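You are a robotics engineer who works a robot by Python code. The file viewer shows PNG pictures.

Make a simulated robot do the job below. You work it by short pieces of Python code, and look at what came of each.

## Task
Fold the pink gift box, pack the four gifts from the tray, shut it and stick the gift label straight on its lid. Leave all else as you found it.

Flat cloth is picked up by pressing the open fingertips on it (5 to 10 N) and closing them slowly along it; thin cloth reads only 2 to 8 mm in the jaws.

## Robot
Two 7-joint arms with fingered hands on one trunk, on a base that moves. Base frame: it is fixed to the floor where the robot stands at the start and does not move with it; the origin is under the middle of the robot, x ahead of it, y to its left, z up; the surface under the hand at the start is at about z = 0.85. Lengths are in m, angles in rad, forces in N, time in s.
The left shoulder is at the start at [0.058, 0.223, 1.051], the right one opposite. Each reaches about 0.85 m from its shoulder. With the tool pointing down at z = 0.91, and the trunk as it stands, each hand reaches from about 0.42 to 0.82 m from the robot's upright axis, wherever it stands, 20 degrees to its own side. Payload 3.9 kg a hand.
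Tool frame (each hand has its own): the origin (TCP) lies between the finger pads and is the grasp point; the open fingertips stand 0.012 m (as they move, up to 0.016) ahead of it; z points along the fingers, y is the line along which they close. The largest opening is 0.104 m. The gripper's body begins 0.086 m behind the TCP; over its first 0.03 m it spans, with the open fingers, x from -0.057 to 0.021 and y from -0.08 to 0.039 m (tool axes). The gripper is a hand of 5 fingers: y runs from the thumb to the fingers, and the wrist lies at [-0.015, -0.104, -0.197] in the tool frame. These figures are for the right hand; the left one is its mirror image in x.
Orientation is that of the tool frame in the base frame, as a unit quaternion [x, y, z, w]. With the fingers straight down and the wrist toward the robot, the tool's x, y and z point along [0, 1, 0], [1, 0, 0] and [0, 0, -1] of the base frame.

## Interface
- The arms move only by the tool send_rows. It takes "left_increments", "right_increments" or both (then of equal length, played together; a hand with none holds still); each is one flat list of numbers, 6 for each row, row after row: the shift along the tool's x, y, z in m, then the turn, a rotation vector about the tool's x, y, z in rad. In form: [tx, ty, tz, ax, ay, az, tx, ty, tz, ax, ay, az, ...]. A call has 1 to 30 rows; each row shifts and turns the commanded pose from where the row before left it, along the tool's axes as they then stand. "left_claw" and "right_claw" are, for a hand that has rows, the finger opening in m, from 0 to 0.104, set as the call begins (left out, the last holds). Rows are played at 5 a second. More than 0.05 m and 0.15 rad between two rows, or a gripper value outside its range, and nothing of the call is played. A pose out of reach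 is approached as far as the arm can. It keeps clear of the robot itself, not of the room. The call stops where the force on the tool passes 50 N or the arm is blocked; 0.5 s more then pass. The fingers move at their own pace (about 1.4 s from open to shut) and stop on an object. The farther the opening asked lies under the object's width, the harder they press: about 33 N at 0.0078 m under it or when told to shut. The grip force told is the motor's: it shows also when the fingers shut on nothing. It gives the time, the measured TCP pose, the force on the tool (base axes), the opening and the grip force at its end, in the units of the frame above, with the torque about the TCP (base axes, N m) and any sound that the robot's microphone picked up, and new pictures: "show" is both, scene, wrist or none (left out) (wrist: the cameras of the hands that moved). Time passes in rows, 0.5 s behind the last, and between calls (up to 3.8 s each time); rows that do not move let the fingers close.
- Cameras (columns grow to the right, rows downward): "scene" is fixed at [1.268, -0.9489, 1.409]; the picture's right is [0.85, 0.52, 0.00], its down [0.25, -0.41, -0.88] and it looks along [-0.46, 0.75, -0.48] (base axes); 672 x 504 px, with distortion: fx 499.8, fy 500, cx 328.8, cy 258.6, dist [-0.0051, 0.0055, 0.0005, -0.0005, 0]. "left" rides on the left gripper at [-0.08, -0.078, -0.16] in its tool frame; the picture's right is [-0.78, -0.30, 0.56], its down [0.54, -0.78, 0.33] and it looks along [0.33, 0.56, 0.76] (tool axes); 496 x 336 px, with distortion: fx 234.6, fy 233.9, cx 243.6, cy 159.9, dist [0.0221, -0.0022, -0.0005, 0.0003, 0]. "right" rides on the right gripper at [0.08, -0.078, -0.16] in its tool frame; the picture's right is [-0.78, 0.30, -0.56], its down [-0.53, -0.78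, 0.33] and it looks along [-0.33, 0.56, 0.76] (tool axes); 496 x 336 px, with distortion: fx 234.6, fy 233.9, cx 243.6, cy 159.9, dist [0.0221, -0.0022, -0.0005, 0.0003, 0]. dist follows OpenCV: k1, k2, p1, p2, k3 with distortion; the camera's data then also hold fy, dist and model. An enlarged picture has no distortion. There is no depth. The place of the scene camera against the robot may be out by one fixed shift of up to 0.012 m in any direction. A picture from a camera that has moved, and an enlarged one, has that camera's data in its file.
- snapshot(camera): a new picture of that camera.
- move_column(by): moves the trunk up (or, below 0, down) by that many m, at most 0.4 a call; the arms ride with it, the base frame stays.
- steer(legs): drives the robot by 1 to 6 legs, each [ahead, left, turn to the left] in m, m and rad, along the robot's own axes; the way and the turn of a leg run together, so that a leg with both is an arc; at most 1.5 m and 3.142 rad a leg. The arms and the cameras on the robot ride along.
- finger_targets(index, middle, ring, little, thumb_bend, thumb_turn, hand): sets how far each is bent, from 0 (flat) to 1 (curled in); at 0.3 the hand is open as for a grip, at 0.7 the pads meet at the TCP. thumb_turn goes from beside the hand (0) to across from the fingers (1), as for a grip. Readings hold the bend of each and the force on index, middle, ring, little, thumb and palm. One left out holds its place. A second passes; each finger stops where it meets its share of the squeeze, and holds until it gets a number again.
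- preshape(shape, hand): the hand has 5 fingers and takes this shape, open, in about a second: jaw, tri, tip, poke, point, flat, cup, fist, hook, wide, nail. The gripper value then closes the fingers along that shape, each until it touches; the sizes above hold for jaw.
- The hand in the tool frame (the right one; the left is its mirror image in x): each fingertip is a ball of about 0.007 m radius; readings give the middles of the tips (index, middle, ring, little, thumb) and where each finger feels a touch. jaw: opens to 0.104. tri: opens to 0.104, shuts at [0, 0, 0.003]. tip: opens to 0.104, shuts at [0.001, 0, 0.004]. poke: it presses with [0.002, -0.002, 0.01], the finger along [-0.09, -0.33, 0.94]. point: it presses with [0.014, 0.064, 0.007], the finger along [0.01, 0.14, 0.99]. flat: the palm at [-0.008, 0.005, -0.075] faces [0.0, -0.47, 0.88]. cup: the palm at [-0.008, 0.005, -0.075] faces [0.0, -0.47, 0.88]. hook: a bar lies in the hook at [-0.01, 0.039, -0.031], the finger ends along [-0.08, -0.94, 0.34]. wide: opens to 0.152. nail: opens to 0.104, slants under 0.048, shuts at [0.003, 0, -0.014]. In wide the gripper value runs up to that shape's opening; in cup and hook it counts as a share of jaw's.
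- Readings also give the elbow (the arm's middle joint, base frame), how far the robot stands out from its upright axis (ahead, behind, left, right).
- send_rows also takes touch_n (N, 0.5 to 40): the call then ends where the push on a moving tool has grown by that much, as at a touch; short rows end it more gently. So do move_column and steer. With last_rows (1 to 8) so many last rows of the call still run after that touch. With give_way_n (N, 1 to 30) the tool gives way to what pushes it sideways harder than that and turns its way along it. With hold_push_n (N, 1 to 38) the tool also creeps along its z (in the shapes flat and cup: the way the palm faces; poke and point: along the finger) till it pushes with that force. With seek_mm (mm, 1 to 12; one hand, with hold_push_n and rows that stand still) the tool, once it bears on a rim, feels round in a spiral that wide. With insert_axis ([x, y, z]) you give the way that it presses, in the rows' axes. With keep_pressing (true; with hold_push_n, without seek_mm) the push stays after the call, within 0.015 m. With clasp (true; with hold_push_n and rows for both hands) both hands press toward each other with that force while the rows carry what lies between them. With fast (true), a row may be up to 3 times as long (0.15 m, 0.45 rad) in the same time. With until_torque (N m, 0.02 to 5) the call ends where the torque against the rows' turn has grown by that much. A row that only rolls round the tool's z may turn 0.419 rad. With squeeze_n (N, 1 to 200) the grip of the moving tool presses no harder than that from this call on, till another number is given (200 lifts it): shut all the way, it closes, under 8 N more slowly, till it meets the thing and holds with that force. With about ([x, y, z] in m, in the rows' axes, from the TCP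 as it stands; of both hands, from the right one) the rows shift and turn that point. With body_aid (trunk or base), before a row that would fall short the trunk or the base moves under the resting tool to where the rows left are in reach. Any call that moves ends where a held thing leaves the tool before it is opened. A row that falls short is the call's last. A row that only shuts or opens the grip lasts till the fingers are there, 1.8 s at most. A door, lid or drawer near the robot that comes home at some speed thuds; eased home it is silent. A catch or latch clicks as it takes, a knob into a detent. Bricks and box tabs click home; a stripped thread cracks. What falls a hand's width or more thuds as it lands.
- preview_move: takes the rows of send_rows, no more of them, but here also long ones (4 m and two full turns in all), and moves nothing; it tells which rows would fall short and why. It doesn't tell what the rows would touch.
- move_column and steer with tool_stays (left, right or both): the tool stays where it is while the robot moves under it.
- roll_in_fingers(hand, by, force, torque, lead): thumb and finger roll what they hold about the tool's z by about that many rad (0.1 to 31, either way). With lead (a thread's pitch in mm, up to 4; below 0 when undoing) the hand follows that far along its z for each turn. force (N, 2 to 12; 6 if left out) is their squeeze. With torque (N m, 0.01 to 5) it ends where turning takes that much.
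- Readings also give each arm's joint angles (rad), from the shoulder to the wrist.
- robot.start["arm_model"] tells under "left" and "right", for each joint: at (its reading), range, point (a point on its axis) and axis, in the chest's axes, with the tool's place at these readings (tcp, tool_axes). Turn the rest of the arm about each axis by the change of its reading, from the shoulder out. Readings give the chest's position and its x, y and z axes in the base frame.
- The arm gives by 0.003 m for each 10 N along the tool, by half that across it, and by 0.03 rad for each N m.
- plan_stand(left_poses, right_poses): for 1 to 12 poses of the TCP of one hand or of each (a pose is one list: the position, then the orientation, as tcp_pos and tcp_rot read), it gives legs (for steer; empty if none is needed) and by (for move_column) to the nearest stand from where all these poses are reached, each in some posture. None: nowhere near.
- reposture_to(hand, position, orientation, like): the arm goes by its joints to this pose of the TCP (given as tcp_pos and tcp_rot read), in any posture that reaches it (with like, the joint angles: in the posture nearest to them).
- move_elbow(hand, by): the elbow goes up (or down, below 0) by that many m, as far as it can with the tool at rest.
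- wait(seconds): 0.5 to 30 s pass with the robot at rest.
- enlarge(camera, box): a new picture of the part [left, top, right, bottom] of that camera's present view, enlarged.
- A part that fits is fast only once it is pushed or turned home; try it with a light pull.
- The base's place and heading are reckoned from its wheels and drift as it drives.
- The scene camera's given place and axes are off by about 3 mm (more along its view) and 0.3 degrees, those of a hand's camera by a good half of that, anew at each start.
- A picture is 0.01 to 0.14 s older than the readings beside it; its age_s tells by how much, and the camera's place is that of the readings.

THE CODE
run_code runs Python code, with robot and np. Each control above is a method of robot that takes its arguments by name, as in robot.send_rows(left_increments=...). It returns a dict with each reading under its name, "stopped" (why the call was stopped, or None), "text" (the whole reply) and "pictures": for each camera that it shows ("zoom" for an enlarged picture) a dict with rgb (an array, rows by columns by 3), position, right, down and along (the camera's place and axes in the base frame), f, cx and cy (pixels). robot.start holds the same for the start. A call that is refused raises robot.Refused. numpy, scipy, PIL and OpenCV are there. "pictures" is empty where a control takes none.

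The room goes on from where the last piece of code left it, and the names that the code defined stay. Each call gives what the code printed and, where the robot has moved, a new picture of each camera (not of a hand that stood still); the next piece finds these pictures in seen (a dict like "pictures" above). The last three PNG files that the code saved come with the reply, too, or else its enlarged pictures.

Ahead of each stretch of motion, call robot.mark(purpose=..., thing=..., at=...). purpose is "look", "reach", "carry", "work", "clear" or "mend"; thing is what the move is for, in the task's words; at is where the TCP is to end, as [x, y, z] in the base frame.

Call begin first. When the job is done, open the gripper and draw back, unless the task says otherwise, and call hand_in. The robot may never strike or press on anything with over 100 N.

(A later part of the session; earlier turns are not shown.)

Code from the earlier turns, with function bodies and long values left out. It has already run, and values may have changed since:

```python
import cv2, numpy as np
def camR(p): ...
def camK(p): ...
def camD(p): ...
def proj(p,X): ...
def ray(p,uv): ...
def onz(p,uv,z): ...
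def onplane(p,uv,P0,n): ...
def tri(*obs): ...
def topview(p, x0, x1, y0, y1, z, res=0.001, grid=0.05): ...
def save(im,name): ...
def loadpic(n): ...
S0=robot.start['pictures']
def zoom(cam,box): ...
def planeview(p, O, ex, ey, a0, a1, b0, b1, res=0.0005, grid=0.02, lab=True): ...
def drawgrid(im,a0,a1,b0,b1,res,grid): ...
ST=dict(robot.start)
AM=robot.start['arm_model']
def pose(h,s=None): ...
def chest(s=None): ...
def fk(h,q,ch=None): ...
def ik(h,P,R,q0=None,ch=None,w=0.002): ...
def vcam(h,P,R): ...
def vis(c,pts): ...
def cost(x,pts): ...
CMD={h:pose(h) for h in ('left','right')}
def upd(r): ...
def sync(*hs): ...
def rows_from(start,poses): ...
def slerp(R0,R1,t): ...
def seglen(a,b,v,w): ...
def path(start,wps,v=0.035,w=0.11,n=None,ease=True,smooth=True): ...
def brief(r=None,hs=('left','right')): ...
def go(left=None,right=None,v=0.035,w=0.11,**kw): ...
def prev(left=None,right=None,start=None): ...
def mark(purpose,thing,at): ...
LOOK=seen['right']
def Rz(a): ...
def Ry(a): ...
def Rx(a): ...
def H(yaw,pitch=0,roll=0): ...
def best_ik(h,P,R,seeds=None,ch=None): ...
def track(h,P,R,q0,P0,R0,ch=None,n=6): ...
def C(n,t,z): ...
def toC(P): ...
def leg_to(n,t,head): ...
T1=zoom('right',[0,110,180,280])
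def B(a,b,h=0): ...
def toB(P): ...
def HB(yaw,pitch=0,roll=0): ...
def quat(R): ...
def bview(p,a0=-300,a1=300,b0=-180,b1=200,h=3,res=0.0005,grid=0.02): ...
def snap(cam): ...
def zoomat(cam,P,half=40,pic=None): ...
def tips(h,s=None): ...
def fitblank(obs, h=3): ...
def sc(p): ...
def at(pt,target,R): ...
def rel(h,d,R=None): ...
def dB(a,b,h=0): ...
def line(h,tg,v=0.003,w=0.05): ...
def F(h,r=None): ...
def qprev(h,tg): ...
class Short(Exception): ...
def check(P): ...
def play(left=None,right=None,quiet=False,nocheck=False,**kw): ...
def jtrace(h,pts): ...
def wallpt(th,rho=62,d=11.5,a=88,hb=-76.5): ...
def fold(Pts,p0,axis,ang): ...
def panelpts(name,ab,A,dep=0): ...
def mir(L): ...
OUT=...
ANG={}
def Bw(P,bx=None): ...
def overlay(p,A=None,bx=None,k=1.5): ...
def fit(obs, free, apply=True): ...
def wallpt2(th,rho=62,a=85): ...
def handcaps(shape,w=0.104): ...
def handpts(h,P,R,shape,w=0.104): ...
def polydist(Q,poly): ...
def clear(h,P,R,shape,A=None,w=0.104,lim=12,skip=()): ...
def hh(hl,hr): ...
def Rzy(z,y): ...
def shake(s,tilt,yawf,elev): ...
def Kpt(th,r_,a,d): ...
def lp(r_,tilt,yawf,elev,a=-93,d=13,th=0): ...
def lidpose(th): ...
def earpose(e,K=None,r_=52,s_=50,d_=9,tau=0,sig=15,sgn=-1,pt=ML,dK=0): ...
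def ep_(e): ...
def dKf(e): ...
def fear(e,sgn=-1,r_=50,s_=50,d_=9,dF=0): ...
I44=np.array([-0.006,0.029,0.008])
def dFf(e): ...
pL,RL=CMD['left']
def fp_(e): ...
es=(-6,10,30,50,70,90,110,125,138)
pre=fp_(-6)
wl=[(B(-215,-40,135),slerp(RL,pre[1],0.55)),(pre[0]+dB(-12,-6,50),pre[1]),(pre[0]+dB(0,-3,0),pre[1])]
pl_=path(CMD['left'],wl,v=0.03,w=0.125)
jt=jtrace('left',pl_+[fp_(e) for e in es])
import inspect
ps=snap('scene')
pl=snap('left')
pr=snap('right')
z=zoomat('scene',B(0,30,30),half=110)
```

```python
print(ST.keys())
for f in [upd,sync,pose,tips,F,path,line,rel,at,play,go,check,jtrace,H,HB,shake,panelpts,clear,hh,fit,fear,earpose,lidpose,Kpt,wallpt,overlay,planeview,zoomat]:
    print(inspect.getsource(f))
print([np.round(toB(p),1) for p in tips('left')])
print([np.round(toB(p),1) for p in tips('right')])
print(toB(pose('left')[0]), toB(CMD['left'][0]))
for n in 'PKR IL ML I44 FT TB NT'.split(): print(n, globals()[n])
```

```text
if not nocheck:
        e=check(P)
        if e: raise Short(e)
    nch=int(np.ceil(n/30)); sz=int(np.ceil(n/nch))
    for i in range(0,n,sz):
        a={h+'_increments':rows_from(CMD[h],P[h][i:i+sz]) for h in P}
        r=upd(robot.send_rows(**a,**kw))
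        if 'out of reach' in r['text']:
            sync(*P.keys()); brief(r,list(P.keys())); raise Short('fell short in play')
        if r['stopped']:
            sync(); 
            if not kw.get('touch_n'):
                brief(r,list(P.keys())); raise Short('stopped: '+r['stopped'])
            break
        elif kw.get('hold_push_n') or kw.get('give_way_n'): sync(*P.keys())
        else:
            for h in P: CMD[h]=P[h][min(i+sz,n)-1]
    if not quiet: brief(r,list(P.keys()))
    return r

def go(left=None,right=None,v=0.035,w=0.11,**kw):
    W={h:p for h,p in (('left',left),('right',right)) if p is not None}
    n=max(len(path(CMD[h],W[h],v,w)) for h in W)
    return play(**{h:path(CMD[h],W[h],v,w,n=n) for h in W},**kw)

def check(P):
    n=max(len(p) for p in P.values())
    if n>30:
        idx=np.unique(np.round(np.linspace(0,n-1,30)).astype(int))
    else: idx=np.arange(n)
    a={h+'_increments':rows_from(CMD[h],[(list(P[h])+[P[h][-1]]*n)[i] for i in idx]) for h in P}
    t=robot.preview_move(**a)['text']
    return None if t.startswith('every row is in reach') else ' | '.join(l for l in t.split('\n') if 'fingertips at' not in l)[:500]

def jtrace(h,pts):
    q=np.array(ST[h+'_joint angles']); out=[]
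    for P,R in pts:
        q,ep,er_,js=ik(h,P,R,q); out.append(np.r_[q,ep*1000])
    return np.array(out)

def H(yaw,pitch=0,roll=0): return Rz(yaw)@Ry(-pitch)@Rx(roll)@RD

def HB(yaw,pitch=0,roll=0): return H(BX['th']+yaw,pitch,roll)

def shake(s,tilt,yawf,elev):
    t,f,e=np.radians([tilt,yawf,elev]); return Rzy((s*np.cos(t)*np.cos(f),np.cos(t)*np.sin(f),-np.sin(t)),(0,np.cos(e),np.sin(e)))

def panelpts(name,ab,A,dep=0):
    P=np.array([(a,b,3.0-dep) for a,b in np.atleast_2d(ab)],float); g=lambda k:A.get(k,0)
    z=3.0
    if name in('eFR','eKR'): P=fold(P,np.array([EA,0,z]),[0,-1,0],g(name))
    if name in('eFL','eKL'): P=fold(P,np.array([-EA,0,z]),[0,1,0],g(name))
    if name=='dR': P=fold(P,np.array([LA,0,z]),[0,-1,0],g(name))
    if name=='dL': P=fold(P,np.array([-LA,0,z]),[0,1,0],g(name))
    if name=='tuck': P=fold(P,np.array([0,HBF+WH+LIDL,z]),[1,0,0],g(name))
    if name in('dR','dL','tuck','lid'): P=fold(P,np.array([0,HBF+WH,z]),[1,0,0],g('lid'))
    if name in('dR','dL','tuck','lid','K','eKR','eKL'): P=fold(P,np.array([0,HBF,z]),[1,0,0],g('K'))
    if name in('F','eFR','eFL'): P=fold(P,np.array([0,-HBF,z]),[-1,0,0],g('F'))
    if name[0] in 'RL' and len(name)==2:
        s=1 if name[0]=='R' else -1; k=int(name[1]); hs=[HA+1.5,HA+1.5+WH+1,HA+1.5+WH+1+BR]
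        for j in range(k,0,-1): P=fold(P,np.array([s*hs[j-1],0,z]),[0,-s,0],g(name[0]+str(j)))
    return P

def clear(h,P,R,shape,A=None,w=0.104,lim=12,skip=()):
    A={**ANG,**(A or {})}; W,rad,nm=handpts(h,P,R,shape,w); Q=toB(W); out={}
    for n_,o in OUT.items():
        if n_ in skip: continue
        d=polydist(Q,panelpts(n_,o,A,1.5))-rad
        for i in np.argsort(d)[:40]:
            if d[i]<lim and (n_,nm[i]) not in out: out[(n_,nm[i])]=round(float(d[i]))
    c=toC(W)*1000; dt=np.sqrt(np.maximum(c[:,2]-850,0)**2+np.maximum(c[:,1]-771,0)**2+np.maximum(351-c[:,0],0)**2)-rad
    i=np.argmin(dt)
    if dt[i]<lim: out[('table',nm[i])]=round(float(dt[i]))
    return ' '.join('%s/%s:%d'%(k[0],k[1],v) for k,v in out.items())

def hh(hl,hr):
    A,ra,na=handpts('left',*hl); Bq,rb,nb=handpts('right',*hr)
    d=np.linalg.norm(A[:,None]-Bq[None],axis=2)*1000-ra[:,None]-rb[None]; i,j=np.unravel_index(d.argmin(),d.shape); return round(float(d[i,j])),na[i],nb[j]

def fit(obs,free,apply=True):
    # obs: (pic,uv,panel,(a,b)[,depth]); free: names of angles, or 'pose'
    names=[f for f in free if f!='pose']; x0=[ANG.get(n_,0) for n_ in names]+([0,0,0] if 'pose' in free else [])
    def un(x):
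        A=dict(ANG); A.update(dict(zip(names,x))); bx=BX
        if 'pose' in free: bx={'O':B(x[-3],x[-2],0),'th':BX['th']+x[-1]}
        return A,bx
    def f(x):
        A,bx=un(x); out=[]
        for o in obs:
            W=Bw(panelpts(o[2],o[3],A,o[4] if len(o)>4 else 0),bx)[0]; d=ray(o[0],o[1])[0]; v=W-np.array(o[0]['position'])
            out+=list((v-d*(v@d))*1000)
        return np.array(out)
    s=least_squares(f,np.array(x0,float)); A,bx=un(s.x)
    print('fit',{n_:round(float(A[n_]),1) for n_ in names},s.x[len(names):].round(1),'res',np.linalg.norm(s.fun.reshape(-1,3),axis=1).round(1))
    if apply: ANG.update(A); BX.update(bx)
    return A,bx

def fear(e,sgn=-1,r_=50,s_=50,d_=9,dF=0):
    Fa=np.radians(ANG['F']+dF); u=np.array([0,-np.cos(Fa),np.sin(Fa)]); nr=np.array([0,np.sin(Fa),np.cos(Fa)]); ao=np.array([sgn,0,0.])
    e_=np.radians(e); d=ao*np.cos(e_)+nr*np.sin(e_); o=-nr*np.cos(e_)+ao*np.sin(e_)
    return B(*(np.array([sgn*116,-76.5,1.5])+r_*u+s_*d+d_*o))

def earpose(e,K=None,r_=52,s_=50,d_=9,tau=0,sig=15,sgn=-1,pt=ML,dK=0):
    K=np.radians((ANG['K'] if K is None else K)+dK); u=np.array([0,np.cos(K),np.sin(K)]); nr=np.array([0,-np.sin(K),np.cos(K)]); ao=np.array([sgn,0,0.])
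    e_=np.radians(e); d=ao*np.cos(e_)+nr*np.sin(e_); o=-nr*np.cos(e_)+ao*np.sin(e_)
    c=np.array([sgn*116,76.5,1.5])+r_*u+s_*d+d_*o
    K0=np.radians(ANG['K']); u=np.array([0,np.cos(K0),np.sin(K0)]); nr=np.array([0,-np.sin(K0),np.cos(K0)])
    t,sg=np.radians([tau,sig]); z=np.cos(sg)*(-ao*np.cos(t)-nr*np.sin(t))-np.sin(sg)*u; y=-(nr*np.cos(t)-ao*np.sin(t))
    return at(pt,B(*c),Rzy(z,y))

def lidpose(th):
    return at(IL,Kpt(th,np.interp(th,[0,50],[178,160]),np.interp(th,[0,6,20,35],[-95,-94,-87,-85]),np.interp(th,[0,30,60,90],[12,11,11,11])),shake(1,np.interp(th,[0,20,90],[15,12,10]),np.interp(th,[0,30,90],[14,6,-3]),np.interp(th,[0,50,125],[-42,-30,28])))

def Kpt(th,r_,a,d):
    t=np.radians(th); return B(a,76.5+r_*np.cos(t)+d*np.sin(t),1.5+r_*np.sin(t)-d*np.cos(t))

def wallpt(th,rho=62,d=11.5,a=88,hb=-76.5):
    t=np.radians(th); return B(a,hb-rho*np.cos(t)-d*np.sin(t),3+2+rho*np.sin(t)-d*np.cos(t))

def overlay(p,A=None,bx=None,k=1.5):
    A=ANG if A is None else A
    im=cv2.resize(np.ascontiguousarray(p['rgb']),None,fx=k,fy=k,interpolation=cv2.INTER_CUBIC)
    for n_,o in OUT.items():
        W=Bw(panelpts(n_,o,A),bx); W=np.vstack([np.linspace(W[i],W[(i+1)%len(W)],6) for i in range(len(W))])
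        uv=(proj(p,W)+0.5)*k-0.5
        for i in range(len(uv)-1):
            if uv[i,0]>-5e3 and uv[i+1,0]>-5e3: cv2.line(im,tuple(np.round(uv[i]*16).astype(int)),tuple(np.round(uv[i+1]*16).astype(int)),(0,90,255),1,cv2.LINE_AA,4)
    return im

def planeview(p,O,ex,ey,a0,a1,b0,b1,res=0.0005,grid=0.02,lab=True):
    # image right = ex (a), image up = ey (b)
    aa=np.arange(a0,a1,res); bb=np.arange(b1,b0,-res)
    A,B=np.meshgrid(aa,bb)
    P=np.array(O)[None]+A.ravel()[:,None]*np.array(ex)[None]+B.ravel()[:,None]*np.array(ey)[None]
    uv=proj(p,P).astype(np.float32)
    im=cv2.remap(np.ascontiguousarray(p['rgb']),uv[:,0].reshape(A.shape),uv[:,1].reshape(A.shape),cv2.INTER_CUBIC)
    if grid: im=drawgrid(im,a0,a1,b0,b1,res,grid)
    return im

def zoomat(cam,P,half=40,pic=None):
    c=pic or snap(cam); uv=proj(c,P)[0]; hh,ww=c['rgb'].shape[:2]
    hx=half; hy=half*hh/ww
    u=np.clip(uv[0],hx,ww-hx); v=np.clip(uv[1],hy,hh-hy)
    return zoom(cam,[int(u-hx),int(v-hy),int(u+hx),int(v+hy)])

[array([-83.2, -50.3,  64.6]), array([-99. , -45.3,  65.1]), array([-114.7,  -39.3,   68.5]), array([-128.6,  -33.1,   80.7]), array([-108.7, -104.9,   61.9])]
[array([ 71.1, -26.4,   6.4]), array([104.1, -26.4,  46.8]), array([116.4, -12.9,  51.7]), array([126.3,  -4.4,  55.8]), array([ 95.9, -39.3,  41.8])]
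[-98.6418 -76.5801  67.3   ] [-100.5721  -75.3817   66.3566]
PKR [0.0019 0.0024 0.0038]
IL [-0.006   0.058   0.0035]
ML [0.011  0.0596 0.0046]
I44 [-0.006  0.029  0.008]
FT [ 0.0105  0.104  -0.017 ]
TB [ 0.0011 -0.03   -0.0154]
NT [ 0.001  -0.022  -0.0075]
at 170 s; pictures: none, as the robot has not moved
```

```python
P0,R0=CMD['left']
tg=(P0+dB(16,-7,0),R0)
mark('work','front-left ear of the gift box',tg[0])
r=play(left=path(CMD['left'],[tg],n=5),left_claw=0.016,squeeze_n=4)
print([np.round(toB(p),1) for p in tips('left')])
pl=snap('left'); save(overlay(pl,{**ANG,'eFL':168}),'l.png')
z=zoomat('scene',B(-100,-60,40),half=50); save(z['rgb'],'s.png')
```

```text
t 171.9 stopped: None
  left [0.5852 0.5815 0.9153] err [-0.9 -1.6 -1.1] rot 0.003 F [-0.6, 0.5, 0.2] T [0.0, 0.02, 0.01] w 0.0269 ff [0.9, 0.0, 0.1, 0.1, 1.1, 0.1] q [0.752, 1.134, -0.7, 2.36, 0.915, -1.285, 0.703]
  text: ["left joints allow a turn about the tool's z of: [3.84, -1.92]"]
[array([-70.6, -67. ,  63.5]), array([-87.2, -61.6,  63.2]), array([-104.5,  -60.2,   66.2]), array([-116.5,  -54.7,   77.7]), array([-89.8, -99.8,  62.8])]
at 172 s; pictures: scene, left, l.png, s.png
```

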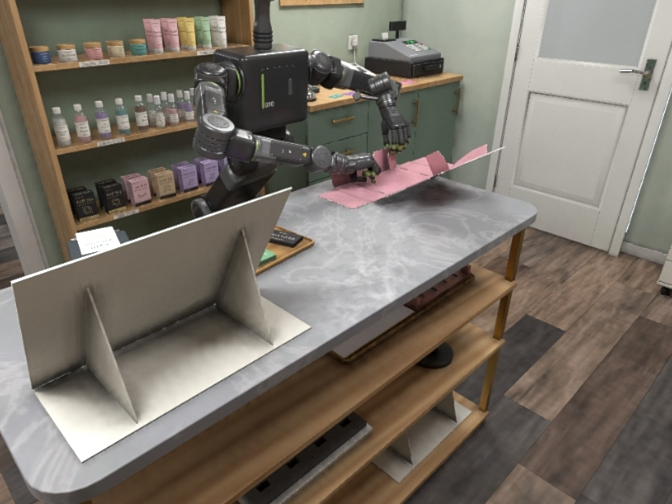

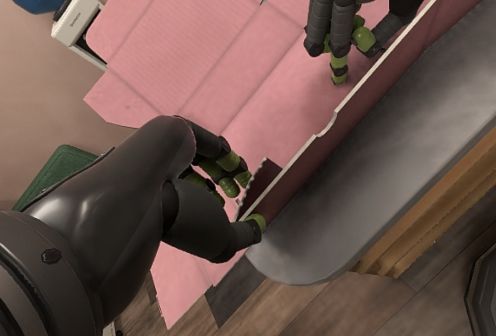

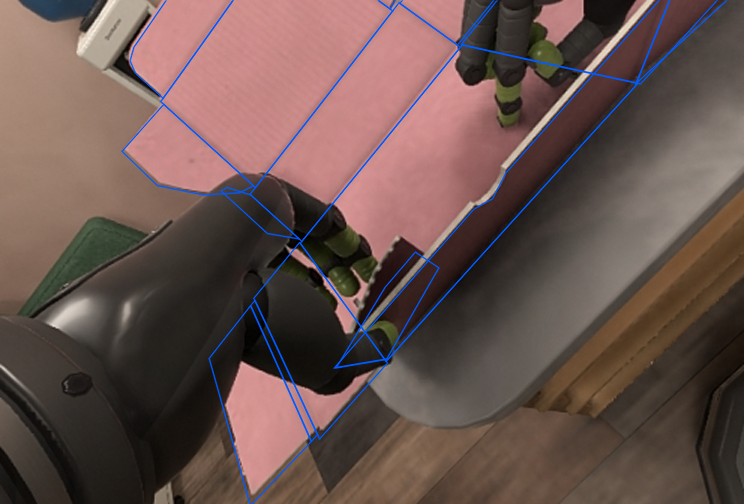

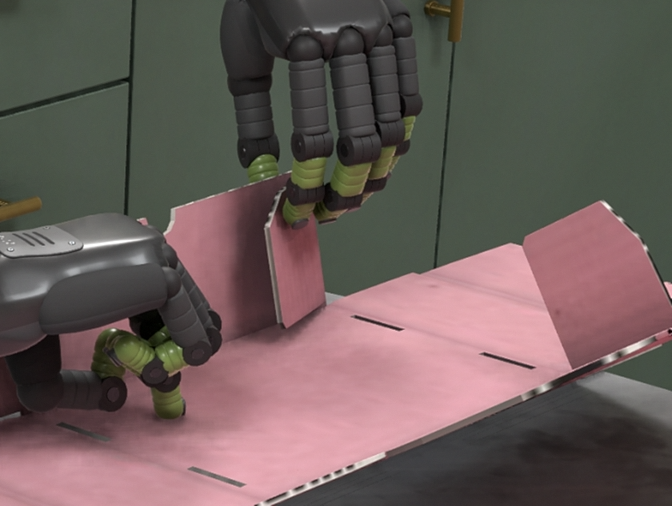

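```python
zs=sc(z)
A,_=fit([(zs,(283,326),'eFL',(-188,-80),3),(zs,(271,226),'eFL',(-188,-133),3),(pl,(400/1.5,237/1.5),'eFL',(-188,-133),1.5),(pl,(472/1.5,204/1.5),'F',(-11,-151),1.5)],['eFL','F'],apply=False)
for j in robot.start['arm_model']['left']['joints'] if 'joints' in robot.start['arm_model']['left'] else []: print(j)
print(robot.start['arm_model']['left'].keys() if hasattr(robot.start['arm_model']['left'],'keys') else robot.start['arm_model']['left'])
print(ST['chest position'], toB(np.array(ST['chest position'])), toB(np.array(ST['left_elbow'])), toB(np.array(ST['right_elbow'])), ST['stands out'])
```

```text
fit {'eFL': 160.9, 'F': 78.0} [] res [2.4 0.2 3.5 1.3]
dict_keys(['at', 'range', 'point', 'axis', 'slides', 'tcp', 'tool_axes'])
[0.1306, 0.4705, 1.143] [ 133.9    -497.6319  293.    ] [-380.1341 -347.5058  182.4   ] [ 533.1145 -188.697   203.5   ] [0.51, 0.391, 0.59, 0.465]
at 172 s; pictures: none, as the robot has not moved
```

```python
ANG.update(F=76,eFL=86)
print(np.array(AM['left']['range']).round(2).tolist())
print(ST['left_fingertips'],ST['left_grip_width'])
def sidept(s,phi,psi,rho,d,panel=3):
    # centre of a ball d mm outside the inner (top) face of the inner wall (panel 3) or outer wall (panel 1); returns a,h
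    p=np.array([118.5,3.0]); f=np.radians(phi)
    u=lambda t:np.array([np.cos(t),np.sin(t)]); no=lambda t:np.array([np.sin(t),-np.cos(t)])
    if panel==1: q=p+rho*u(f)+d*no(f)
    else:
        t2=f+np.radians(psi)/2; t3=f+np.radians(psi)
        q=p+74.5*u(f)+7*u(t2)+rho*u(t3)+d*no(t3)
    return np.array([s*q[0],q[1]])
def jawpts(h,w):
    sx=-1 if h=='left' else 1
    zi=np.interp(w,[0,0.044,0.07,0.104],[0.004,0.008,0.0075,0.003]); 
    return np.array([sx*0.006,w/2+0.007,zi]),np.array([0,-w/2-0.008,zi-0.002])
def twopt(h,w,thumb,idx,z,anchor='i'):
    # pose with the thumb->index line along thumb->idx (box mm), fingers as near z as can be
    I_,T_=jawpts(h,w); v=np.array(idx,float)-thumb; v/=np.linalg.norm(v)
    z=np.array(z,float); z=z-v*(z@v); z/=np.linalg.norm(z)
    vt=(I_-T_)/np.linalg.norm(I_-T_); zt=np.array([0,0,1.])-vt*vt[2]; zt/=np.linalg.norm(zt)
    Mb=np.c_[dB(*(1000*v)),dB(*(1000*z)),dB(*(1000*np.cross(v,z)))]; Mt=np.c_[vt,zt,np.cross(vt,zt)]
    R=Mb@Mt.T
    return at(I_,B(*idx),R) if anchor=='i' else at(T_,B(*thumb),R)
def preroll(psi,w,z,phi=3,bt=-58,rt=52):
    T_=sidept(-1,phi,0,rt,-9,1); D=w*1000+15.3
    tilt=-z[2]/z[1]
    rr=np.arange(15,75,0.5); P=[sidept(-1,phi,psi,r_,10.5) for r_ in rr]
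    P3=[np.array([p[0],bt+tilt*(p[1]-T_[1])-z[0]/z[1]*(p[0]-T_[0]),p[1]]) for p in P]; T3=np.array([T_[0],bt,T_[1]])
    i=np.argmin([abs(np.linalg.norm(p-T3)-D) for p in P3])
    return twopt('left',w,T3,P3[i],z),rr[i],P3[i],T3
for z_ in ((0,1,0),(0,1,-0.3),(0,1,-0.6),(0.3,1,-0.3),(-0.3,1,-0.3)):
    seq=[(-3,0.064),(20,0.064),(45,0.064),(70,0.045),(95,0.045),(120,0.026),(150,0.026)]
    pts=[preroll(ps_,w_,z_) for ps_,w_ in seq]
    J=jtrace('left',path(CMD['left'],[pts[0][0]],n=8)+[p[0] for p in pts])[7:]
    print(z_)
    for (ps_,w_),p,j in zip(seq,pts,J[1:]): print('  ',ps_,p[1],p[2].round(0),j.round(2),clear('left',*p[0],'jaw',{'L1':3,'L2':ps_/2,'L3':ps_/2},w_,lim=6))
```

```text
[[-1.15, 2.97], [-0.4, 2.57], [-2.57, 2.57], [0.03, 2.51], [-2.86, 2.86], [-2.01, 2.01], [-3.0, 3.0]]
[[-0.006, 0.0189, 0.0028], [0.0114, 0.0184, 0.003], [0.0281, 0.0139, -0.0003], [0.0413, 0.0156, -0.0117], [0.0008, -0.0184, 0.0016]] 0.0269
(0, 1, 0)
   -3 47.5 [-247.  -58.   -3.] [-0.29 -0.17  0.14  2.15 -0.96 -0.58  2.66  0.05] L1/t2:0 L1/t1:3 L3/i2:1 L3/i1:3 table/cuff:1
   20 49.5 [-249.  -58.   18.] [-0.3  -0.15  0.14  2.09 -1.36 -0.5   2.84  0.14] L1/t2:0 L1/t1:2 L3/i2:1 L3/i1:4 table/cuff:2
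   45 55.0 [-244.  -58.   44.] [-0.31  0.23 -0.1   2.02 -1.6  -0.85  3.    0.37] L1/t1:0 L1/t2:0 L3/i2:1 L3/i1:5 table/cuff:4
   70 41.0 [-220.  -58.   47.] [-0.26  0.44 -0.3   1.96 -1.64 -1.09  2.99  0.12] L1/t1:-2 L1/t2:-2 L3/i2:1 table/t0:-1
   95 53.5 [-200.  -58.   67.] [-0.15  0.72 -0.55  1.87 -1.76 -1.31  2.83  0.06] L1/t2:-5 L1/t1:-5 L3/i2:1 table/t0:-3
   120 42.0 [-182.  -58.   54.] [-0.04  0.81 -0.72  1.8  -1.81 -1.42  2.74  0.04] L1/t1:-8 L1/t2:-8 L3/i2:1 table/t0:-6
   150 58.0 [-147.  -58.   49.] [ 0.04  1.07 -0.85  1.77 -2.09 -1.26  2.29  0.  ] L1/t2:-8 L1/t1:-8 L3/i2:1 L3/t2:1 L3/i1:5
(0, 1, -0.3)
   -3 47.0 [-247.  -63.   -3.] [-0.22  0.01  0.03  2.28 -0.69 -1.08  2.34  0.03] L1/t2:1 L3/i2:-1 L3/i1:4
   20 49.5 [-249.  -57.   18.] [-0.26  0.05  0.01  2.25 -0.87 -0.93  2.3   0.02] L1/t2:1 L3/i2:-2 L3/i1:-2
   45 54.5 [-243.  -49.   43.] [-0.31  0.11  0.01  2.2  -1.11 -0.75  2.28  0.01] L1/t2:2 L3/i1:-2 L3/i2:0
   70 40.0 [-220.  -48.   46.] [-0.33  0.11 -0.01  2.17 -1.31 -0.67  2.33  0.02] L1/t2:2 L1/t1:4 L3/i2:0 L3/i1:2
   95 51.0 [-201.  -43.   64.] [-0.36  0.37 -0.09  2.1  -1.63 -0.67  2.45  0.03] L1/t2:1 L1/t1:2 L3/i2:1 L3/i1:5
   120 39.5 [-183.  -47.   52.] [-0.34  0.52 -0.2   2.05 -1.73 -0.79  2.49  0.02] L1/t1:-2 L1/t2:-2 L3/i2:1 table/t0:4
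   150 56.5 [-149.  -48.   49.] [-0.32  1.01 -0.35  2.   -2.   -0.78  2.31  0.01] L1/t1:-3 L1/t2:-3 L3/t2:0 L3/i2:1 L3/t1:6
(0, 1, -0.6)
   -3 46.5 [-246.  -69.   -3.] [-0.07  0.05  0.01  2.33 -0.59 -1.47  2.11  0.05] L1/t2:2 L3/i2:-2
   20 49.5 [-249.  -56.   18.] [-0.14  0.16 -0.04  2.32 -0.67 -1.3   2.02  0.04] L1/t2:2 L3/i1:-7 L3/i2:-6
   45 53.0 [-242.  -41.   42.] [-0.21  0.3  -0.08  2.3  -0.77 -1.11  1.94  0.04] L1/t2:2 L3/i1:-7 L3/i2:-4 L3/i0:3
   70 37.5 [-219.  -40.   44.] [-0.25  0.33 -0.12  2.29 -0.87 -1.01  1.92  0.03] L1/t2:2 L3/i2:0 L3/i1:0 L3/i0:1
   95 45.5 [-201.  -32.   59.] [-0.31  0.51 -0.12  2.25 -1.01 -0.81  1.88  0.02] L1/t2:3 L3/i2:1 L3/i1:6
   120 33.5 [-187.  -39.   47.] [-0.34  0.5  -0.13  2.23 -1.12 -0.74  1.92  0.01] L1/t2:2 L1/t1:4 L3/i2:1
   150 52.5 [-152.  -39.   47.] [-0.41  0.96 -0.14  2.15 -1.53 -0.48  2.02  0.02] L1/t2:2 L1/t1:3 L3/t2:-1 L3/i2:2 L3/t1:2
(0.3, 1, -0.3)
   -3 45.5 [-245.  -41.   -3.] [-0.28  0.15  0.18  2.28 -0.23 -0.88  2.09  0.03] L1/t2:1 L3/i1:-9 L3/i2:-3 L3/i0:0
   20 45.5 [-246.  -35.   17.] [-0.31  0.16  0.17  2.25 -0.37 -0.67  2.01  0.02] L1/t2:1 L3/i0:-5 L3/i1:-4 L3/i2:0
   45 49.0 [-240.  -30.   39.] [-0.34  0.15  0.2   2.19 -0.54 -0.42  1.94  0.01] L1/t2:1 L3/i2:1 L3/i1:3 L3/i0:3
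   70 35.0 [-219.  -35.   42.] [-0.35  0.09  0.21  2.17 -0.66 -0.28  1.9   0.01] L1/t2:1 L1/t1:5 L3/i2:1
   95 47.5 [-201.  -35.   61.] [-0.32  0.03  0.33  2.07 -0.75  0.14  1.65  0.02] L1/t2:1 L1/t1:2 L3/i2:2
   120 37.5 [-184.  -43.   50.] [-0.31 -0.01  0.36  2.01 -0.69  0.31  1.47  0.01] L1/t2:-2 L1/t1:-1 L3/i2:2
   150 57.5 [-148.  -54.   49.] [-0.23  0.25  0.41  1.85 -0.82  0.87  0.99  0.01] L1/t1:-5 L1/t2:-4 L2/t1:4 L2/t2:5 L3/t2:0 L3/i2:2 L3/t1:2
(-0.3, 1, -0.3)
   -3 42.5 [-242.  -85.   -3.] [-0.13 -0.07 -0.11  2.2  -1.06 -1.33  2.58  0.02] L1/t2:1
   20 46.0 [-246.  -80.   17.] [-0.16  0.   -0.15  2.16 -1.2  -1.27  2.51  0.01] L1/t2:1 L3/i2:5
   45 53.5 [-243.  -71.   43.] [-0.19  0.1  -0.2   2.13 -1.36 -1.19  2.41  0.01] L1/t2:1 L1/t1:6 L3/i2:0
   70 41.0 [-220.  -63.   47.] [-0.2   0.16 -0.24  2.09 -1.47 -1.17  2.37  0.01] L1/t2:2 L1/t1:3 L3/i2:-1 L3/i1:4 table/cuff:5
   95 53.0 [-200.  -52.   66.] [-0.24  0.36 -0.29  2.06 -1.63 -1.07  2.21  0.  ] L1/t1:0 L1/t2:1 L3/i1:-1 L3/i2:0 table/cuff:6
   120 41.0 [-183.  -50.   53.] [-0.24  0.44 -0.34  2.02 -1.71 -1.06  2.19  0.  ] L1/t1:-4 L1/t2:-3 L3/i2:0 L3/i1:4 table/t0:-3
   150 54.5 [-151.  -42.   48.] [-0.31  0.79 -0.34  2.07 -1.77 -0.77  1.81  0.01] F/i0:1 eFL/i0:0 eFL/i1:3 L1/t1:-3 L1/t2:-3 L3/t2:1 L3/i2:1 table/t0:1
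at 172 s; pictures: none, as the robot has not moved
```

```python
def scan(h,pts,shape,w,A=None,lim=8,step=1,skip=()):
    J=jtrace(h,pts)
    for i,(p,j) in enumerate(zip(pts,J)):
        if i%step==0 or i==len(pts)-1:
            a=A(i) if callable(A) else A; w_=w(i) if callable(w) else w
            print(i,toB(p[0]).round(0),j.round(2),clear(h,*p,shape,a,w_,lim=lim,skip=skip))
P0,R0=CMD['left']
G0=twopt('left',0.064,(-171,-57,15),(-244,-66,-15),(0,1,-0.28))
print(toB(G0[0]),[toB(G0[0]+G0[1]@q).round(1) for q in jawpts('left',0.064)])
pre=(G0[0]-G0[1][:,2]*0.04,G0[1])
w1=(P0+dB(-8,-4,30),slerp(R0,G0[1],0.05))
w2=(B(-150,-115,85),slerp(R0,G0[1],0.55))
pts=path(CMD['left'],[w1,w2,pre,G0],v=0.03,w=0.125)
scan('left',pts,'jaw',0.064)
print(check({'left':pts}))
```

```text
[-206.4414  -68.6425   -0.9515] [array([-244.,  -66.,  -15.]), array([-171.2,  -57. ,   14.9])]
0 [-87. -84.  78.] [ 0.78  1.16 -0.69  2.36  0.94 -1.28  0.73  0.07] 
1 [-94. -87.  96.] [ 0.77  1.23 -0.65  2.4   0.96 -1.24  0.85  0.1 ] 
2 [-100.  -90.   96.] [ 0.69  1.3  -0.63  2.44  0.89 -1.15  1.    0.14] 
3 [-106.  -94.   96.] [ 0.62  1.38 -0.61  2.48  0.81 -1.07  1.17  0.19] 
4 [-112.  -97.   95.] [ 0.55  1.46 -0.62  2.51  0.7  -1.    1.37  0.26] 
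5 [-117. -100.   94.] [ 0.51  1.52 -0.64  2.51  0.61 -0.92  1.55  4.89] 
6 [-122. -103.   93.] [ 0.49  1.58 -0.69  2.51  0.5  -0.86  1.74 10.06] 
7 [-127. -106.   92.] [ 0.5   1.62 -0.76  2.51  0.37 -0.82  1.95 15.03] 
8 [-132. -108.   91.] [ 0.55  1.64 -0.88  2.51  0.23 -0.8   2.15 19.72] 
9 [-137. -111.   89.] [ 0.65  1.65 -1.05  2.51  0.08 -0.81  2.35 24.03] 
10 [-143. -113.   88.] [ 0.8   1.64 -1.27  2.51 -0.06 -0.85  2.53 27.85] 
11 [-148. -114.   86.] [ 0.99  1.62 -1.53  2.51 -0.19 -0.92  2.7  30.99] 
12 [-154. -116.   83.] [ 1.1   1.59 -1.72  2.51 -0.31 -1.03  2.87 33.07] 
13 [-160. -117.   79.] [ 0.76  1.54 -1.46  2.51 -0.39 -1.17  3.   33.27] 
14 [-167. -118.   73.] [-0.47  1.03 -0.07  2.51 -0.36 -1.1   2.56 30.56] 
15 [-175. -119.   65.] [-0.46  0.63  0.02  2.51 -0.35 -1.05  2.27 25.95] 
16 [-182. -119.   56.] [-0.43  0.36  0.08  2.51 -0.36 -1.04  2.11 19.8 ] 
17 [-189. -118.   47.] [-0.41  0.17  0.11  2.51 -0.38 -1.04  2.05 12.54] 
18 [-195. -117.   37.] [-0.39  0.08  0.11  2.51 -0.42 -1.07  2.08  4.5 ] 
19 [-200. -114.   27.] [-0.37  0.04  0.1   2.49 -0.47 -1.1   2.17  0.22] 
20 [-203. -111.   18.] [-0.34 -0.    0.08  2.46 -0.54 -1.12  2.28  0.16] 
21 [-205. -106.    9.] [-0.31 -0.03  0.06  2.41 -0.6  -1.14  2.38  0.11] 
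22 [-206.  -80.    2.] [-0.23 -0.03  0.06  2.33 -0.6  -1.15  2.39  0.04] L1/t2:6 L3/i2:7
23 [-206.  -69.   -1.] [-0.19 -0.02  0.06  2.3  -0.61 -1.15  2.39  0.03] L1/t2:4 L3/i2:7
left hand would fall short: row 6, 7, 8, 9, 10, 11, 12, 13, 15 (row 6: joint 4 at its end (1 is at the shoulder); short by 0.007 m and 0.122 rad; another posture of the arm reaches the last pose; with body_aid the robot looks for a place from which the rows are in reach)
at 172 s; pictures: scene
```

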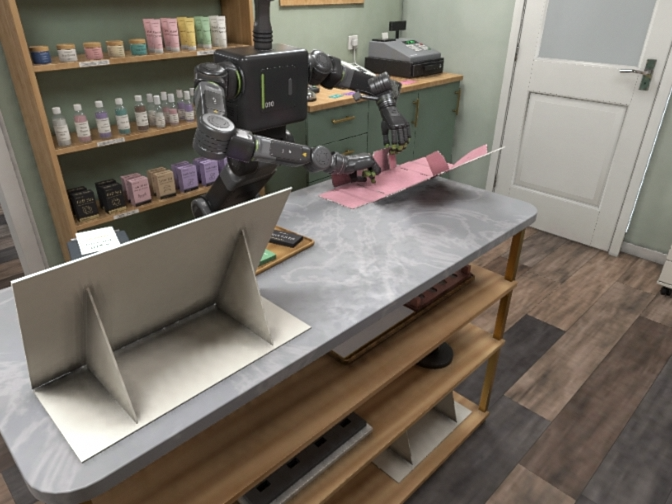

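```python
w1=(P0+dB(-10,2,28),slerp(R0,G0[1],0.02))
w2=(B(-185,-60,85),slerp(R0,G0[1],0.3))
w3=(B(-235,-85,50),slerp(R0,G0[1],0.62))
w4=(B(-228,-110,14),slerp(R0,G0[1],0.88))
pre=(G0[0]-G0[1][:,2]*0.022+dB(-4,0,-2),G0[1])
pts=path(CMD['left'],[w1,w2,w3,w4,pre,G0],v=0.03,w=0.125)
scan('left',pts,'jaw',0.064)
print(check({'left':pts}))
print(robot.preview_move(left_increments=rows_from(CMD['left'],pts))['text'])
```

```text
0 [-88. -82.  78.] [ 0.79  1.15 -0.7   2.35  0.95 -1.29  0.71  0.06] 
1 [-97. -80.  94.] [ 0.8   1.2  -0.67  2.36  1.   -1.26  0.75  0.06] 
2 [-111.  -76.   94.] [ 0.73  1.29 -0.65  2.36  0.96 -1.14  0.86  0.07] eFL/m2:8
3 [-128.  -71.   93.] [ 0.66  1.38 -0.63  2.36  0.92 -1.01  0.98  0.07] 
4 [-145.  -65.   91.] [ 0.6   1.47 -0.64  2.35  0.85 -0.88  1.13  0.06] 
5 [-162.  -61.   89.] [ 0.56  1.55 -0.67  2.34  0.76 -0.76  1.32  0.06] 
6 [-177.  -59.   87.] [ 0.54  1.62 -0.73  2.33  0.62 -0.68  1.55  0.06] 
7 [-188.  -61.   84.] [ 0.56  1.67 -0.81  2.34  0.45 -0.65  1.8   0.06] 
8 [-198.  -64.   81.] [ 0.59  1.7  -0.92  2.36  0.27 -0.64  2.05  0.07] 
9 [-209.  -68.   76.] [ 0.67  1.72 -1.06  2.37  0.12 -0.67  2.28  0.08] 
10 [-218.  -72.   71.] [ 0.8   1.72 -1.24  2.38 -0.01 -0.71  2.46  0.09] 
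11 [-226.  -76.   65.] [ 0.98  1.72 -1.47  2.39 -0.1  -0.77  2.61  0.09] 
12 [-232.  -80.   59.] [ 1.2   1.71 -1.74  2.4  -0.18 -0.84  2.73  0.1 ] 
13 [-235.  -84.   53.] [ 1.37  1.69 -1.95  2.41 -0.24 -0.93  2.86  0.11] 
14 [-235.  -87.   47.] [ 1.44  1.65 -2.08  2.42 -0.28 -1.04  3.    0.17] 
15 [-233.  -92.   40.] [ 1.95  1.69 -2.57  2.44 -0.24 -1.08  3.    5.91] 
16 [-232.  -98.   33.] [ 1.98  1.74 -2.57  2.46 -0.17 -1.08  3.   15.38] 
17 [-230. -104.   26.] [ 2.01  1.8  -2.57  2.48 -0.1  -1.07  3.   24.84] 
18 [-229. -108.   19.] [ 2.04  1.87 -2.57  2.49 -0.03 -1.06  3.   34.09] 
19 [-228. -110.   14.] [ 2.08  1.94 -2.57  2.5   0.05 -1.05  3.   43.07] 
20 [-223. -106.    9.] [ 2.13  1.98 -2.57  2.5   0.14 -1.05  3.   53.64] 
21 [-214.  -96.    6.] [ 2.19  2.01 -2.57  2.5   0.25 -1.05  3.   66.54] 
22 [-208.  -80.    1.] [ 2.23  1.99 -2.57  2.46  0.33 -1.04  3.   76.46] L1/t2:6 L3/i2:7
23 [-206.  -69.   -1.] [ 2.24  1.95 -2.57  2.43  0.36 -1.02  3.   79.24] L1/t2:4 L3/i2:7
None
every row is in reach
left fingertips at the last pose, as now bent (base frame): [[0.634, 0.716, 0.844], [0.628, 0.709, 0.83], [0.619, 0.698, 0.818], [0.603, 0.697, 0.809], [0.629, 0.679, 0.856]]
at 172 s; pictures: scene
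```

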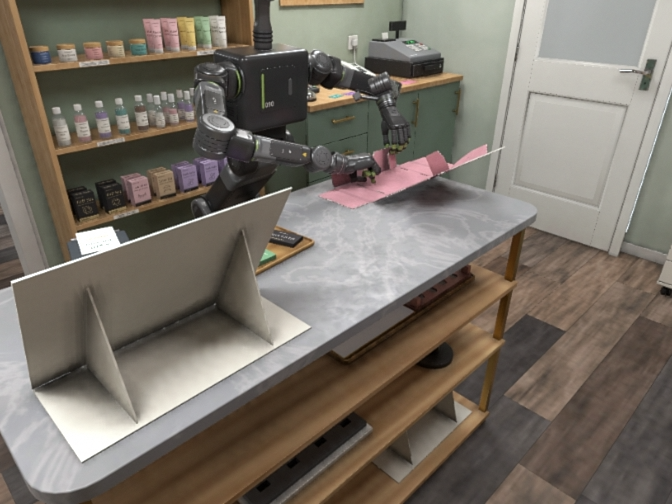

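```python
seq=[(10,0.064,-0.3),(28,0.064,-0.3),(48,0.064,-0.35),(70,0.045,-0.45),(95,0.045,-0.55),(120,0.026,-0.6),(150,0.026,-0.65)]
PRs=[preroll(ps_,w_,(0,1,zz))[0] for ps_,w_,zz in seq]
e=check({'left':pts+PRs}); print(e)
if e is None:
    pts=path(CMD['left'],[w1,w2,w3,w4,pre],v=0.03,w=0.125)
    mark('reach','left side flap of the gift box',pre[0])
    r=play(left=pts,left_claw=0.064,squeeze_n=200)
    brief(hs=['right'])
    print([np.round(toB(p),1) for p in tips('left')], toB(np.array(ST['left_elbow'])))
    pl=snap('left'); save(overlay(pl),'l.png')
    z=zoomat('scene',B(-130,-20,30),half=70); save(overlay(sc(z),k=1),'s.png')
```

```text
None
t 177.6 stopped: None
  left [0.6091 0.7029 0.8526] err [ 0.2 -3.6 -0.6] rot 0.005 F [-0.3, -0.8, 0.7] T [0.02, 0.04, 0.01] w 0.0648 ff [0.1, 0.0, 0.1, 0.0, 0.0, 0.0] q [-0.26, -0.103, 0.105, 2.368, -0.588, -1.096, 2.314]
  text: ["left joints allow a turn about the tool's z of: [3.84, -0.175]"]
t 177.6 stopped: None
  right [0.6026 0.4146 0.8574] err [-2.5  0.6 14.5] rot 0.032 F [-2.0, -3.4, 22.5] T [0.11, -0.02, 0.01] w 0.0002 ff [23.3, 0.1, 0.1, 0.0, 0.0, 0.0] q [1.346, 0.614, -1.77, 1.778, 0.789, -0.021, 0.461]
  text: ["left joints allow a turn about the tool's z of: [3.84, -0.175]"]
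[array([-244. ,  -89.7,  -10.6]), array([-235.8,  -93.7,  -25.1]), array([-229. , -101.5,  -38.2]), array([-222.6, -116.5,  -48.4]), array([-171.4,  -78.7,   19.4])] [ -58.3229 -541.3554  -27.7   ]
at 178 s; pictures: scene, left, l.png, s.png
```

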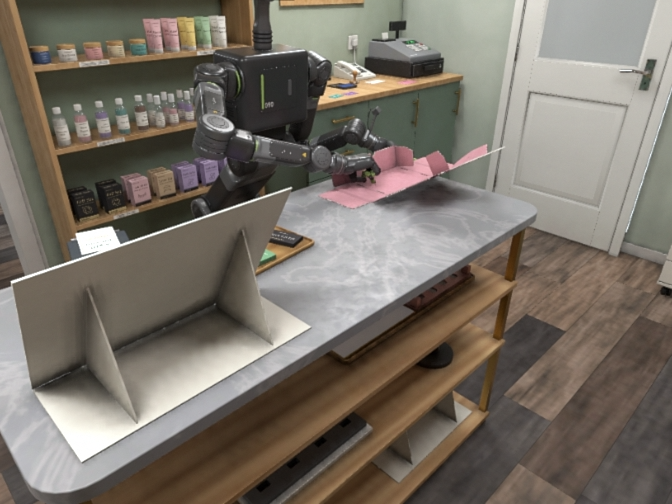

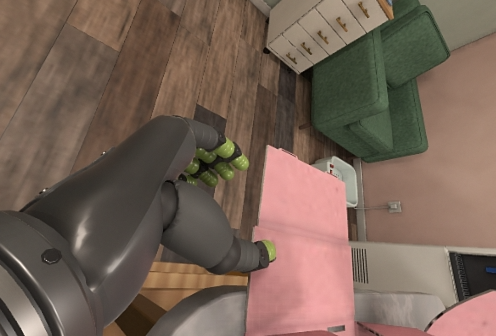

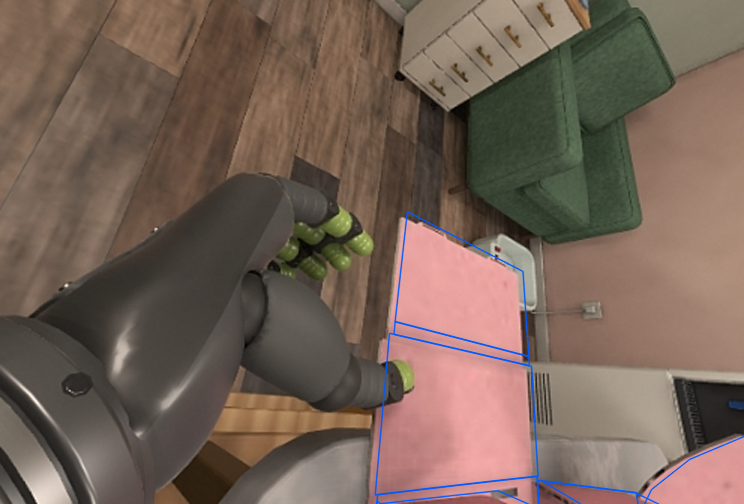

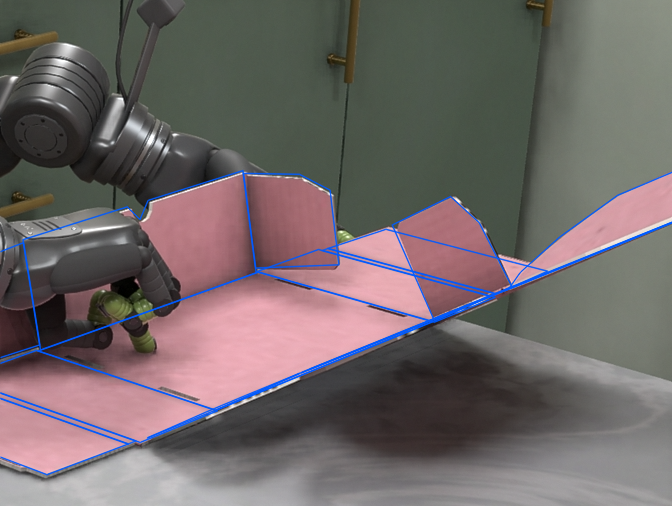

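```python
mark('work','left inner wall of the gift box',PRs[2][0])
pts=path(CMD['left'],[G0]+PRs[:3],v=0.012,w=0.09)
print(len(pts))
r=play(left=pts)
brief(hs=['right'])
print([np.round(toB(p),1) for p in tips('left')])
pl=snap('left'); save(overlay(pl,{**ANG,'L1':3,'L2':24,'L3':24}),'l.png')
z=zoomat('scene',B(-160,-20,30),half=55); save(overlay(sc(z),{**ANG,'L1':3,'L2':24,'L3':24},k=1),'s.png')
```

```text
13
t 180.8 stopped: None
  left [0.6375 0.6962 0.8795] err [-0.1 -0.7 -0.6] rot 0.012 F [-1.0, 1.1, 1.4] T [-0.18, -0.03, 0.07] w 0.0547 ff [2.2, 0.0, 0.0, 0.0, 2.9, 0.1] q [-0.286, 0.377, -0.148, 2.227, -1.058, -1.005, 2.368]
  text: ["left joints allow a turn about the tool's z of: [2.793, -1.92]"]
t 180.8 stopped: None
  right [0.6029 0.415  0.8574] err [-2.2  1.  14.5] rot 0.032 F [-1.8, -3.6, 22.6] T [0.11, -0.02, 0.02] w 0.0002 ff [23.5, 0.0, 0.0, 0.0, 0.1, 0.0] q [1.347, 0.614, -1.77, 1.777, 0.789, -0.021, 0.461]
  text: ["left joints allow a turn about the tool's z of: [2.793, -1.92]"]
[array([-239.6,  -50.9,   44.5]), array([-244.9,  -56. ,   29.9]), array([-253.6,  -64.5,   18.5]), array([-259.6,  -80.1,    9. ]), array([-175.8,  -58.4,   21.6])]
at 181 s; pictures: scene, left, l.png, s.png
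```

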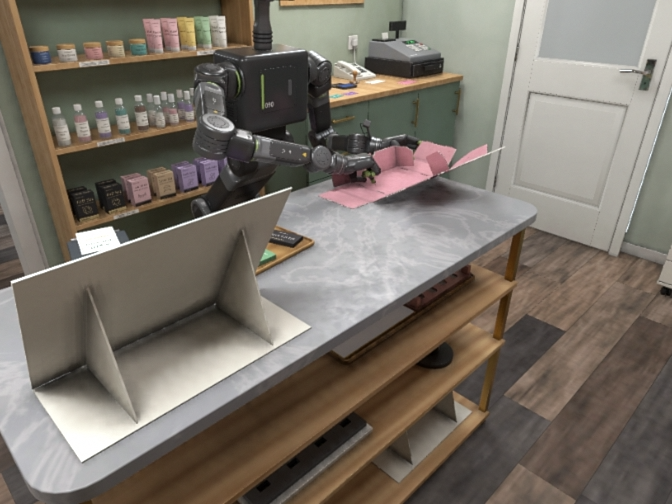

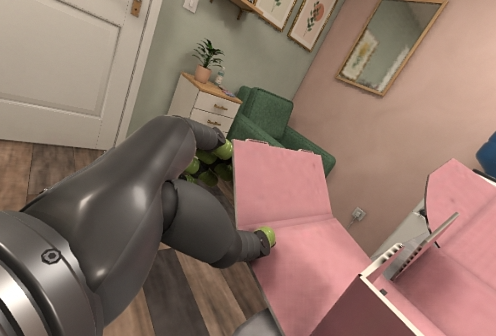

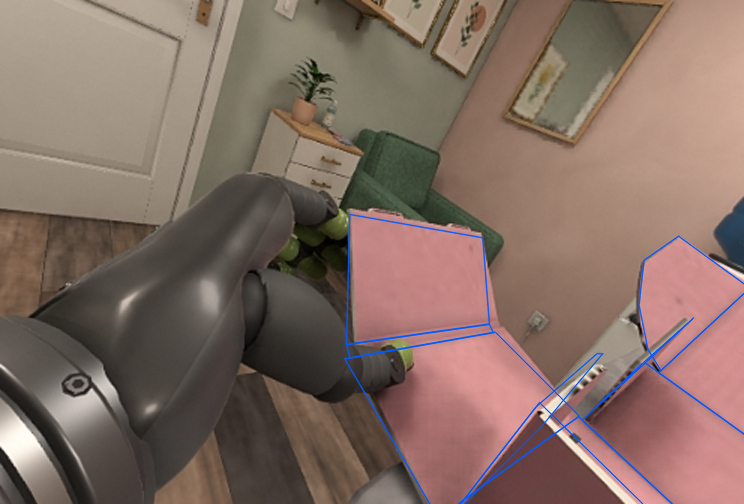

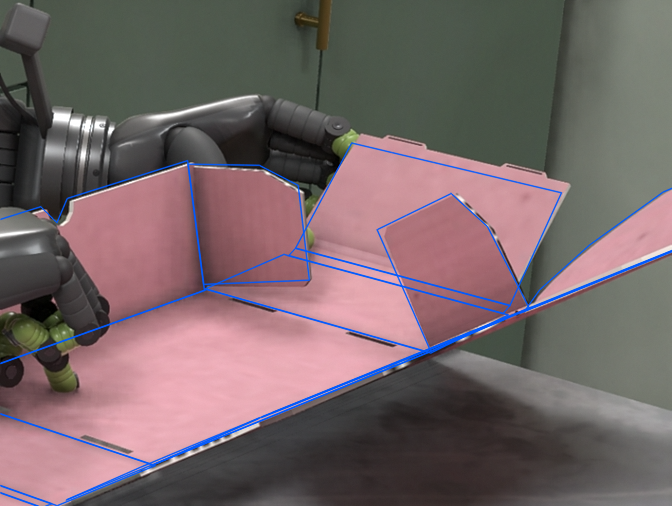

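```python
mark('work','left inner wall of the gift box',PRs[-1][0])
r=play(left=path(CMD['left'],PRs[3:5],v=0.012,w=0.11,ease=False),left_claw=0.045)
print([np.round(toB(p),1) for p in tips('left')])
pl=snap('left'); save(overlay(pl,{**ANG,'L1':5,'L2':47,'L3':47}),'l0.png')
if max(r['left_finger forces'])<8 and max(r['left_finger forces'])>0.5:
    r=play(left=path(CMD['left'],PRs[5:],v=0.012,w=0.11,ease=False),left_claw=0.026)
    print([np.round(toB(p),1) for p in tips('left')])
    A_={**ANG,'L1':5,'L2':75,'L3':75}
    pl=snap('left'); save(overlay(pl,A_),'l.png')
    z=zoomat('scene',B(-160,-20,30),half=55); save(overlay(sc(z),A_,k=1),'s.png')
brief(hs=['right'])
```

```text
t 182.5 stopped: None
  left [0.6409 0.6767 0.8896] err [1.  0.1 0.4] rot 0.007 F [0.3, 3.7, 1.5] T [-0.08, 0.04, 0.04] w 0.0272 ff [3.1, 0.0, 0.1, 0.1, 2.9, 0.0] q [-0.304, 0.628, -0.216, 2.244, -1.1, -0.92, 2.053]
  text: ["left joints allow a turn about the tool's z of: [2.094, -1.745]"]
[array([-197.1,  -38.9,   57.5]), array([-209.3,  -45.8,   46.1]), array([-221.1,  -53.6,   36.7]), array([-233.2,  -68.1,   35.8]), array([-177.5,  -55.6,   26.9])]
t 183.9 stopped: stopped in row 4 (left hand): the held thing left the tool; the commanded pose is now the measured one
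  left [0.6369 0.6651 0.8819] err [0. 0. 0.] rot 0.0 F [0.1, 3.0, 0.6] T [0.0, 0.0, 0.0] w 0.0246 ff [1.7, 0.0, 0.0, 0.0, 0.7, 0.1] q [-0.325, 0.719, -0.248, 2.22, -1.189, -0.841, 2.005]
  text: ["left joints allow a turn about the tool's z of: [4.712, -1.92]", 'stopped in row 4 (left hand): the held thing left the tool; the commanded pose is now the measured one']
Traceback (most recent call last):
  File "code102", line 6, in <module>
    r=play(left=path(CMD['left'],PRs[5:],v=0.012,w=0.11,ease=False),left_claw=0.026)
  File "code46", line 28, in play
    brief(r,list(P.keys())); raise Short('stopped: '+r['stopped'])
                             ^^^^^^^^^^^^^^^^^^^^^^^^^^^^^^^^^^^^^
Short: stopped: stopped in row 4 (left hand): the held thing left the tool; the commanded pose is now the measured one
at 184 s; pictures: scene, left, l0.png
```

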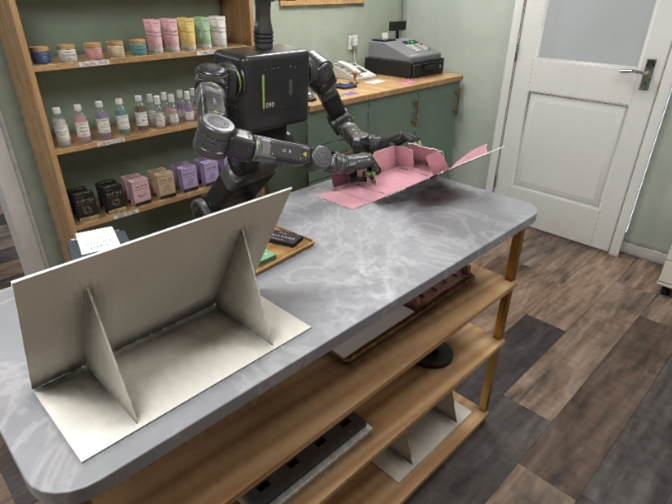

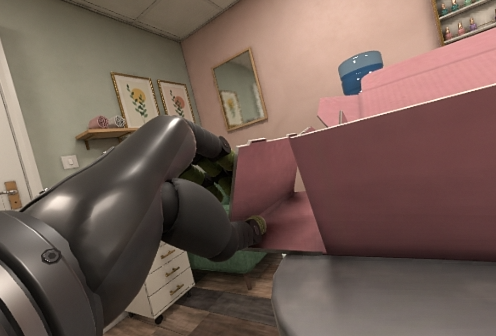

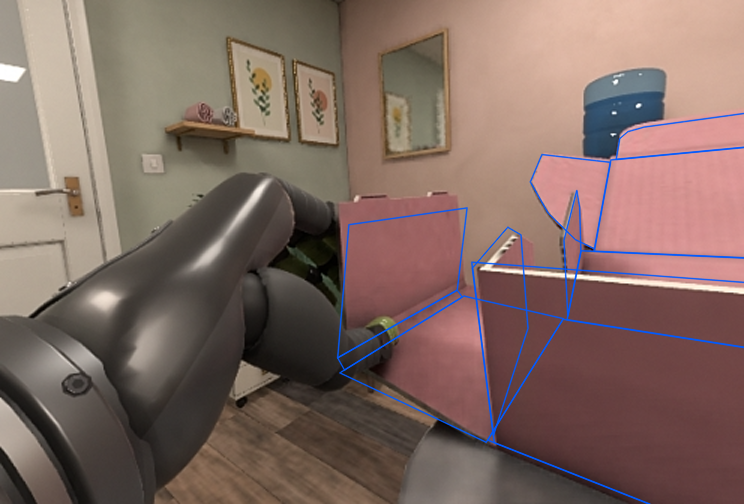

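```python
brief()
print([np.round(toB(p),1) for p in tips('left')])
print([np.round(toB(p),1) for p in tips('right')][0])
A_={**ANG,'L1':8,'L2':55,'L3':55}
pl=snap('left'); save(overlay(pl,A_),'l.png')
z=zoomat('scene',B(-160,-20,30),half=55); save(overlay(sc(z),A_,k=1),'s.png')
pr=snap('right'); save(overlay(pr,A_),'r.png')
```

```text
t 183.9 stopped: stopped in row 4 (left hand): the held thing left the tool; the commanded pose is now the measured one
  left [0.6369 0.6651 0.8819] err [0. 0. 0.] rot 0.0 F [0.1, 3.0, 0.6] T [0.0, 0.0, 0.0] w 0.0246 ff [1.7, 0.0, 0.0, 0.0, 0.7, 0.1] q [-0.325, 0.719, -0.248, 2.22, -1.189, -0.841, 2.005]
  right [0.6038 0.4163 0.8598] err [0. 0. 0.] rot 0.0 F [-0.5, -0.9, 4.6] T [0.0, -0.02, -0.01] w 0.0002 ff [4.0, 0.0, 0.0, 0.1, 0.0, 0.0] q [1.347, 0.618, -1.765, 1.785, 0.787, -0.023, 0.461]
  text: ["left joints allow a turn about the tool's z of: [4.712, -1.92]", 'stopped in row 4 (left hand): the held thing left the tool; the commanded pose is now the measured one']
[array([-179.2,  -37.7,   48.2]), array([-194.4,  -44.4,   42.3]), array([-210.9,  -48.4,   39.1]), array([-223. ,  -62.2,   42.6]), array([-168. ,  -58.9,   14.1])]
[ 69.7 -26.2   8. ]
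at 184 s; pictures: l.png, s.png, r.png
```

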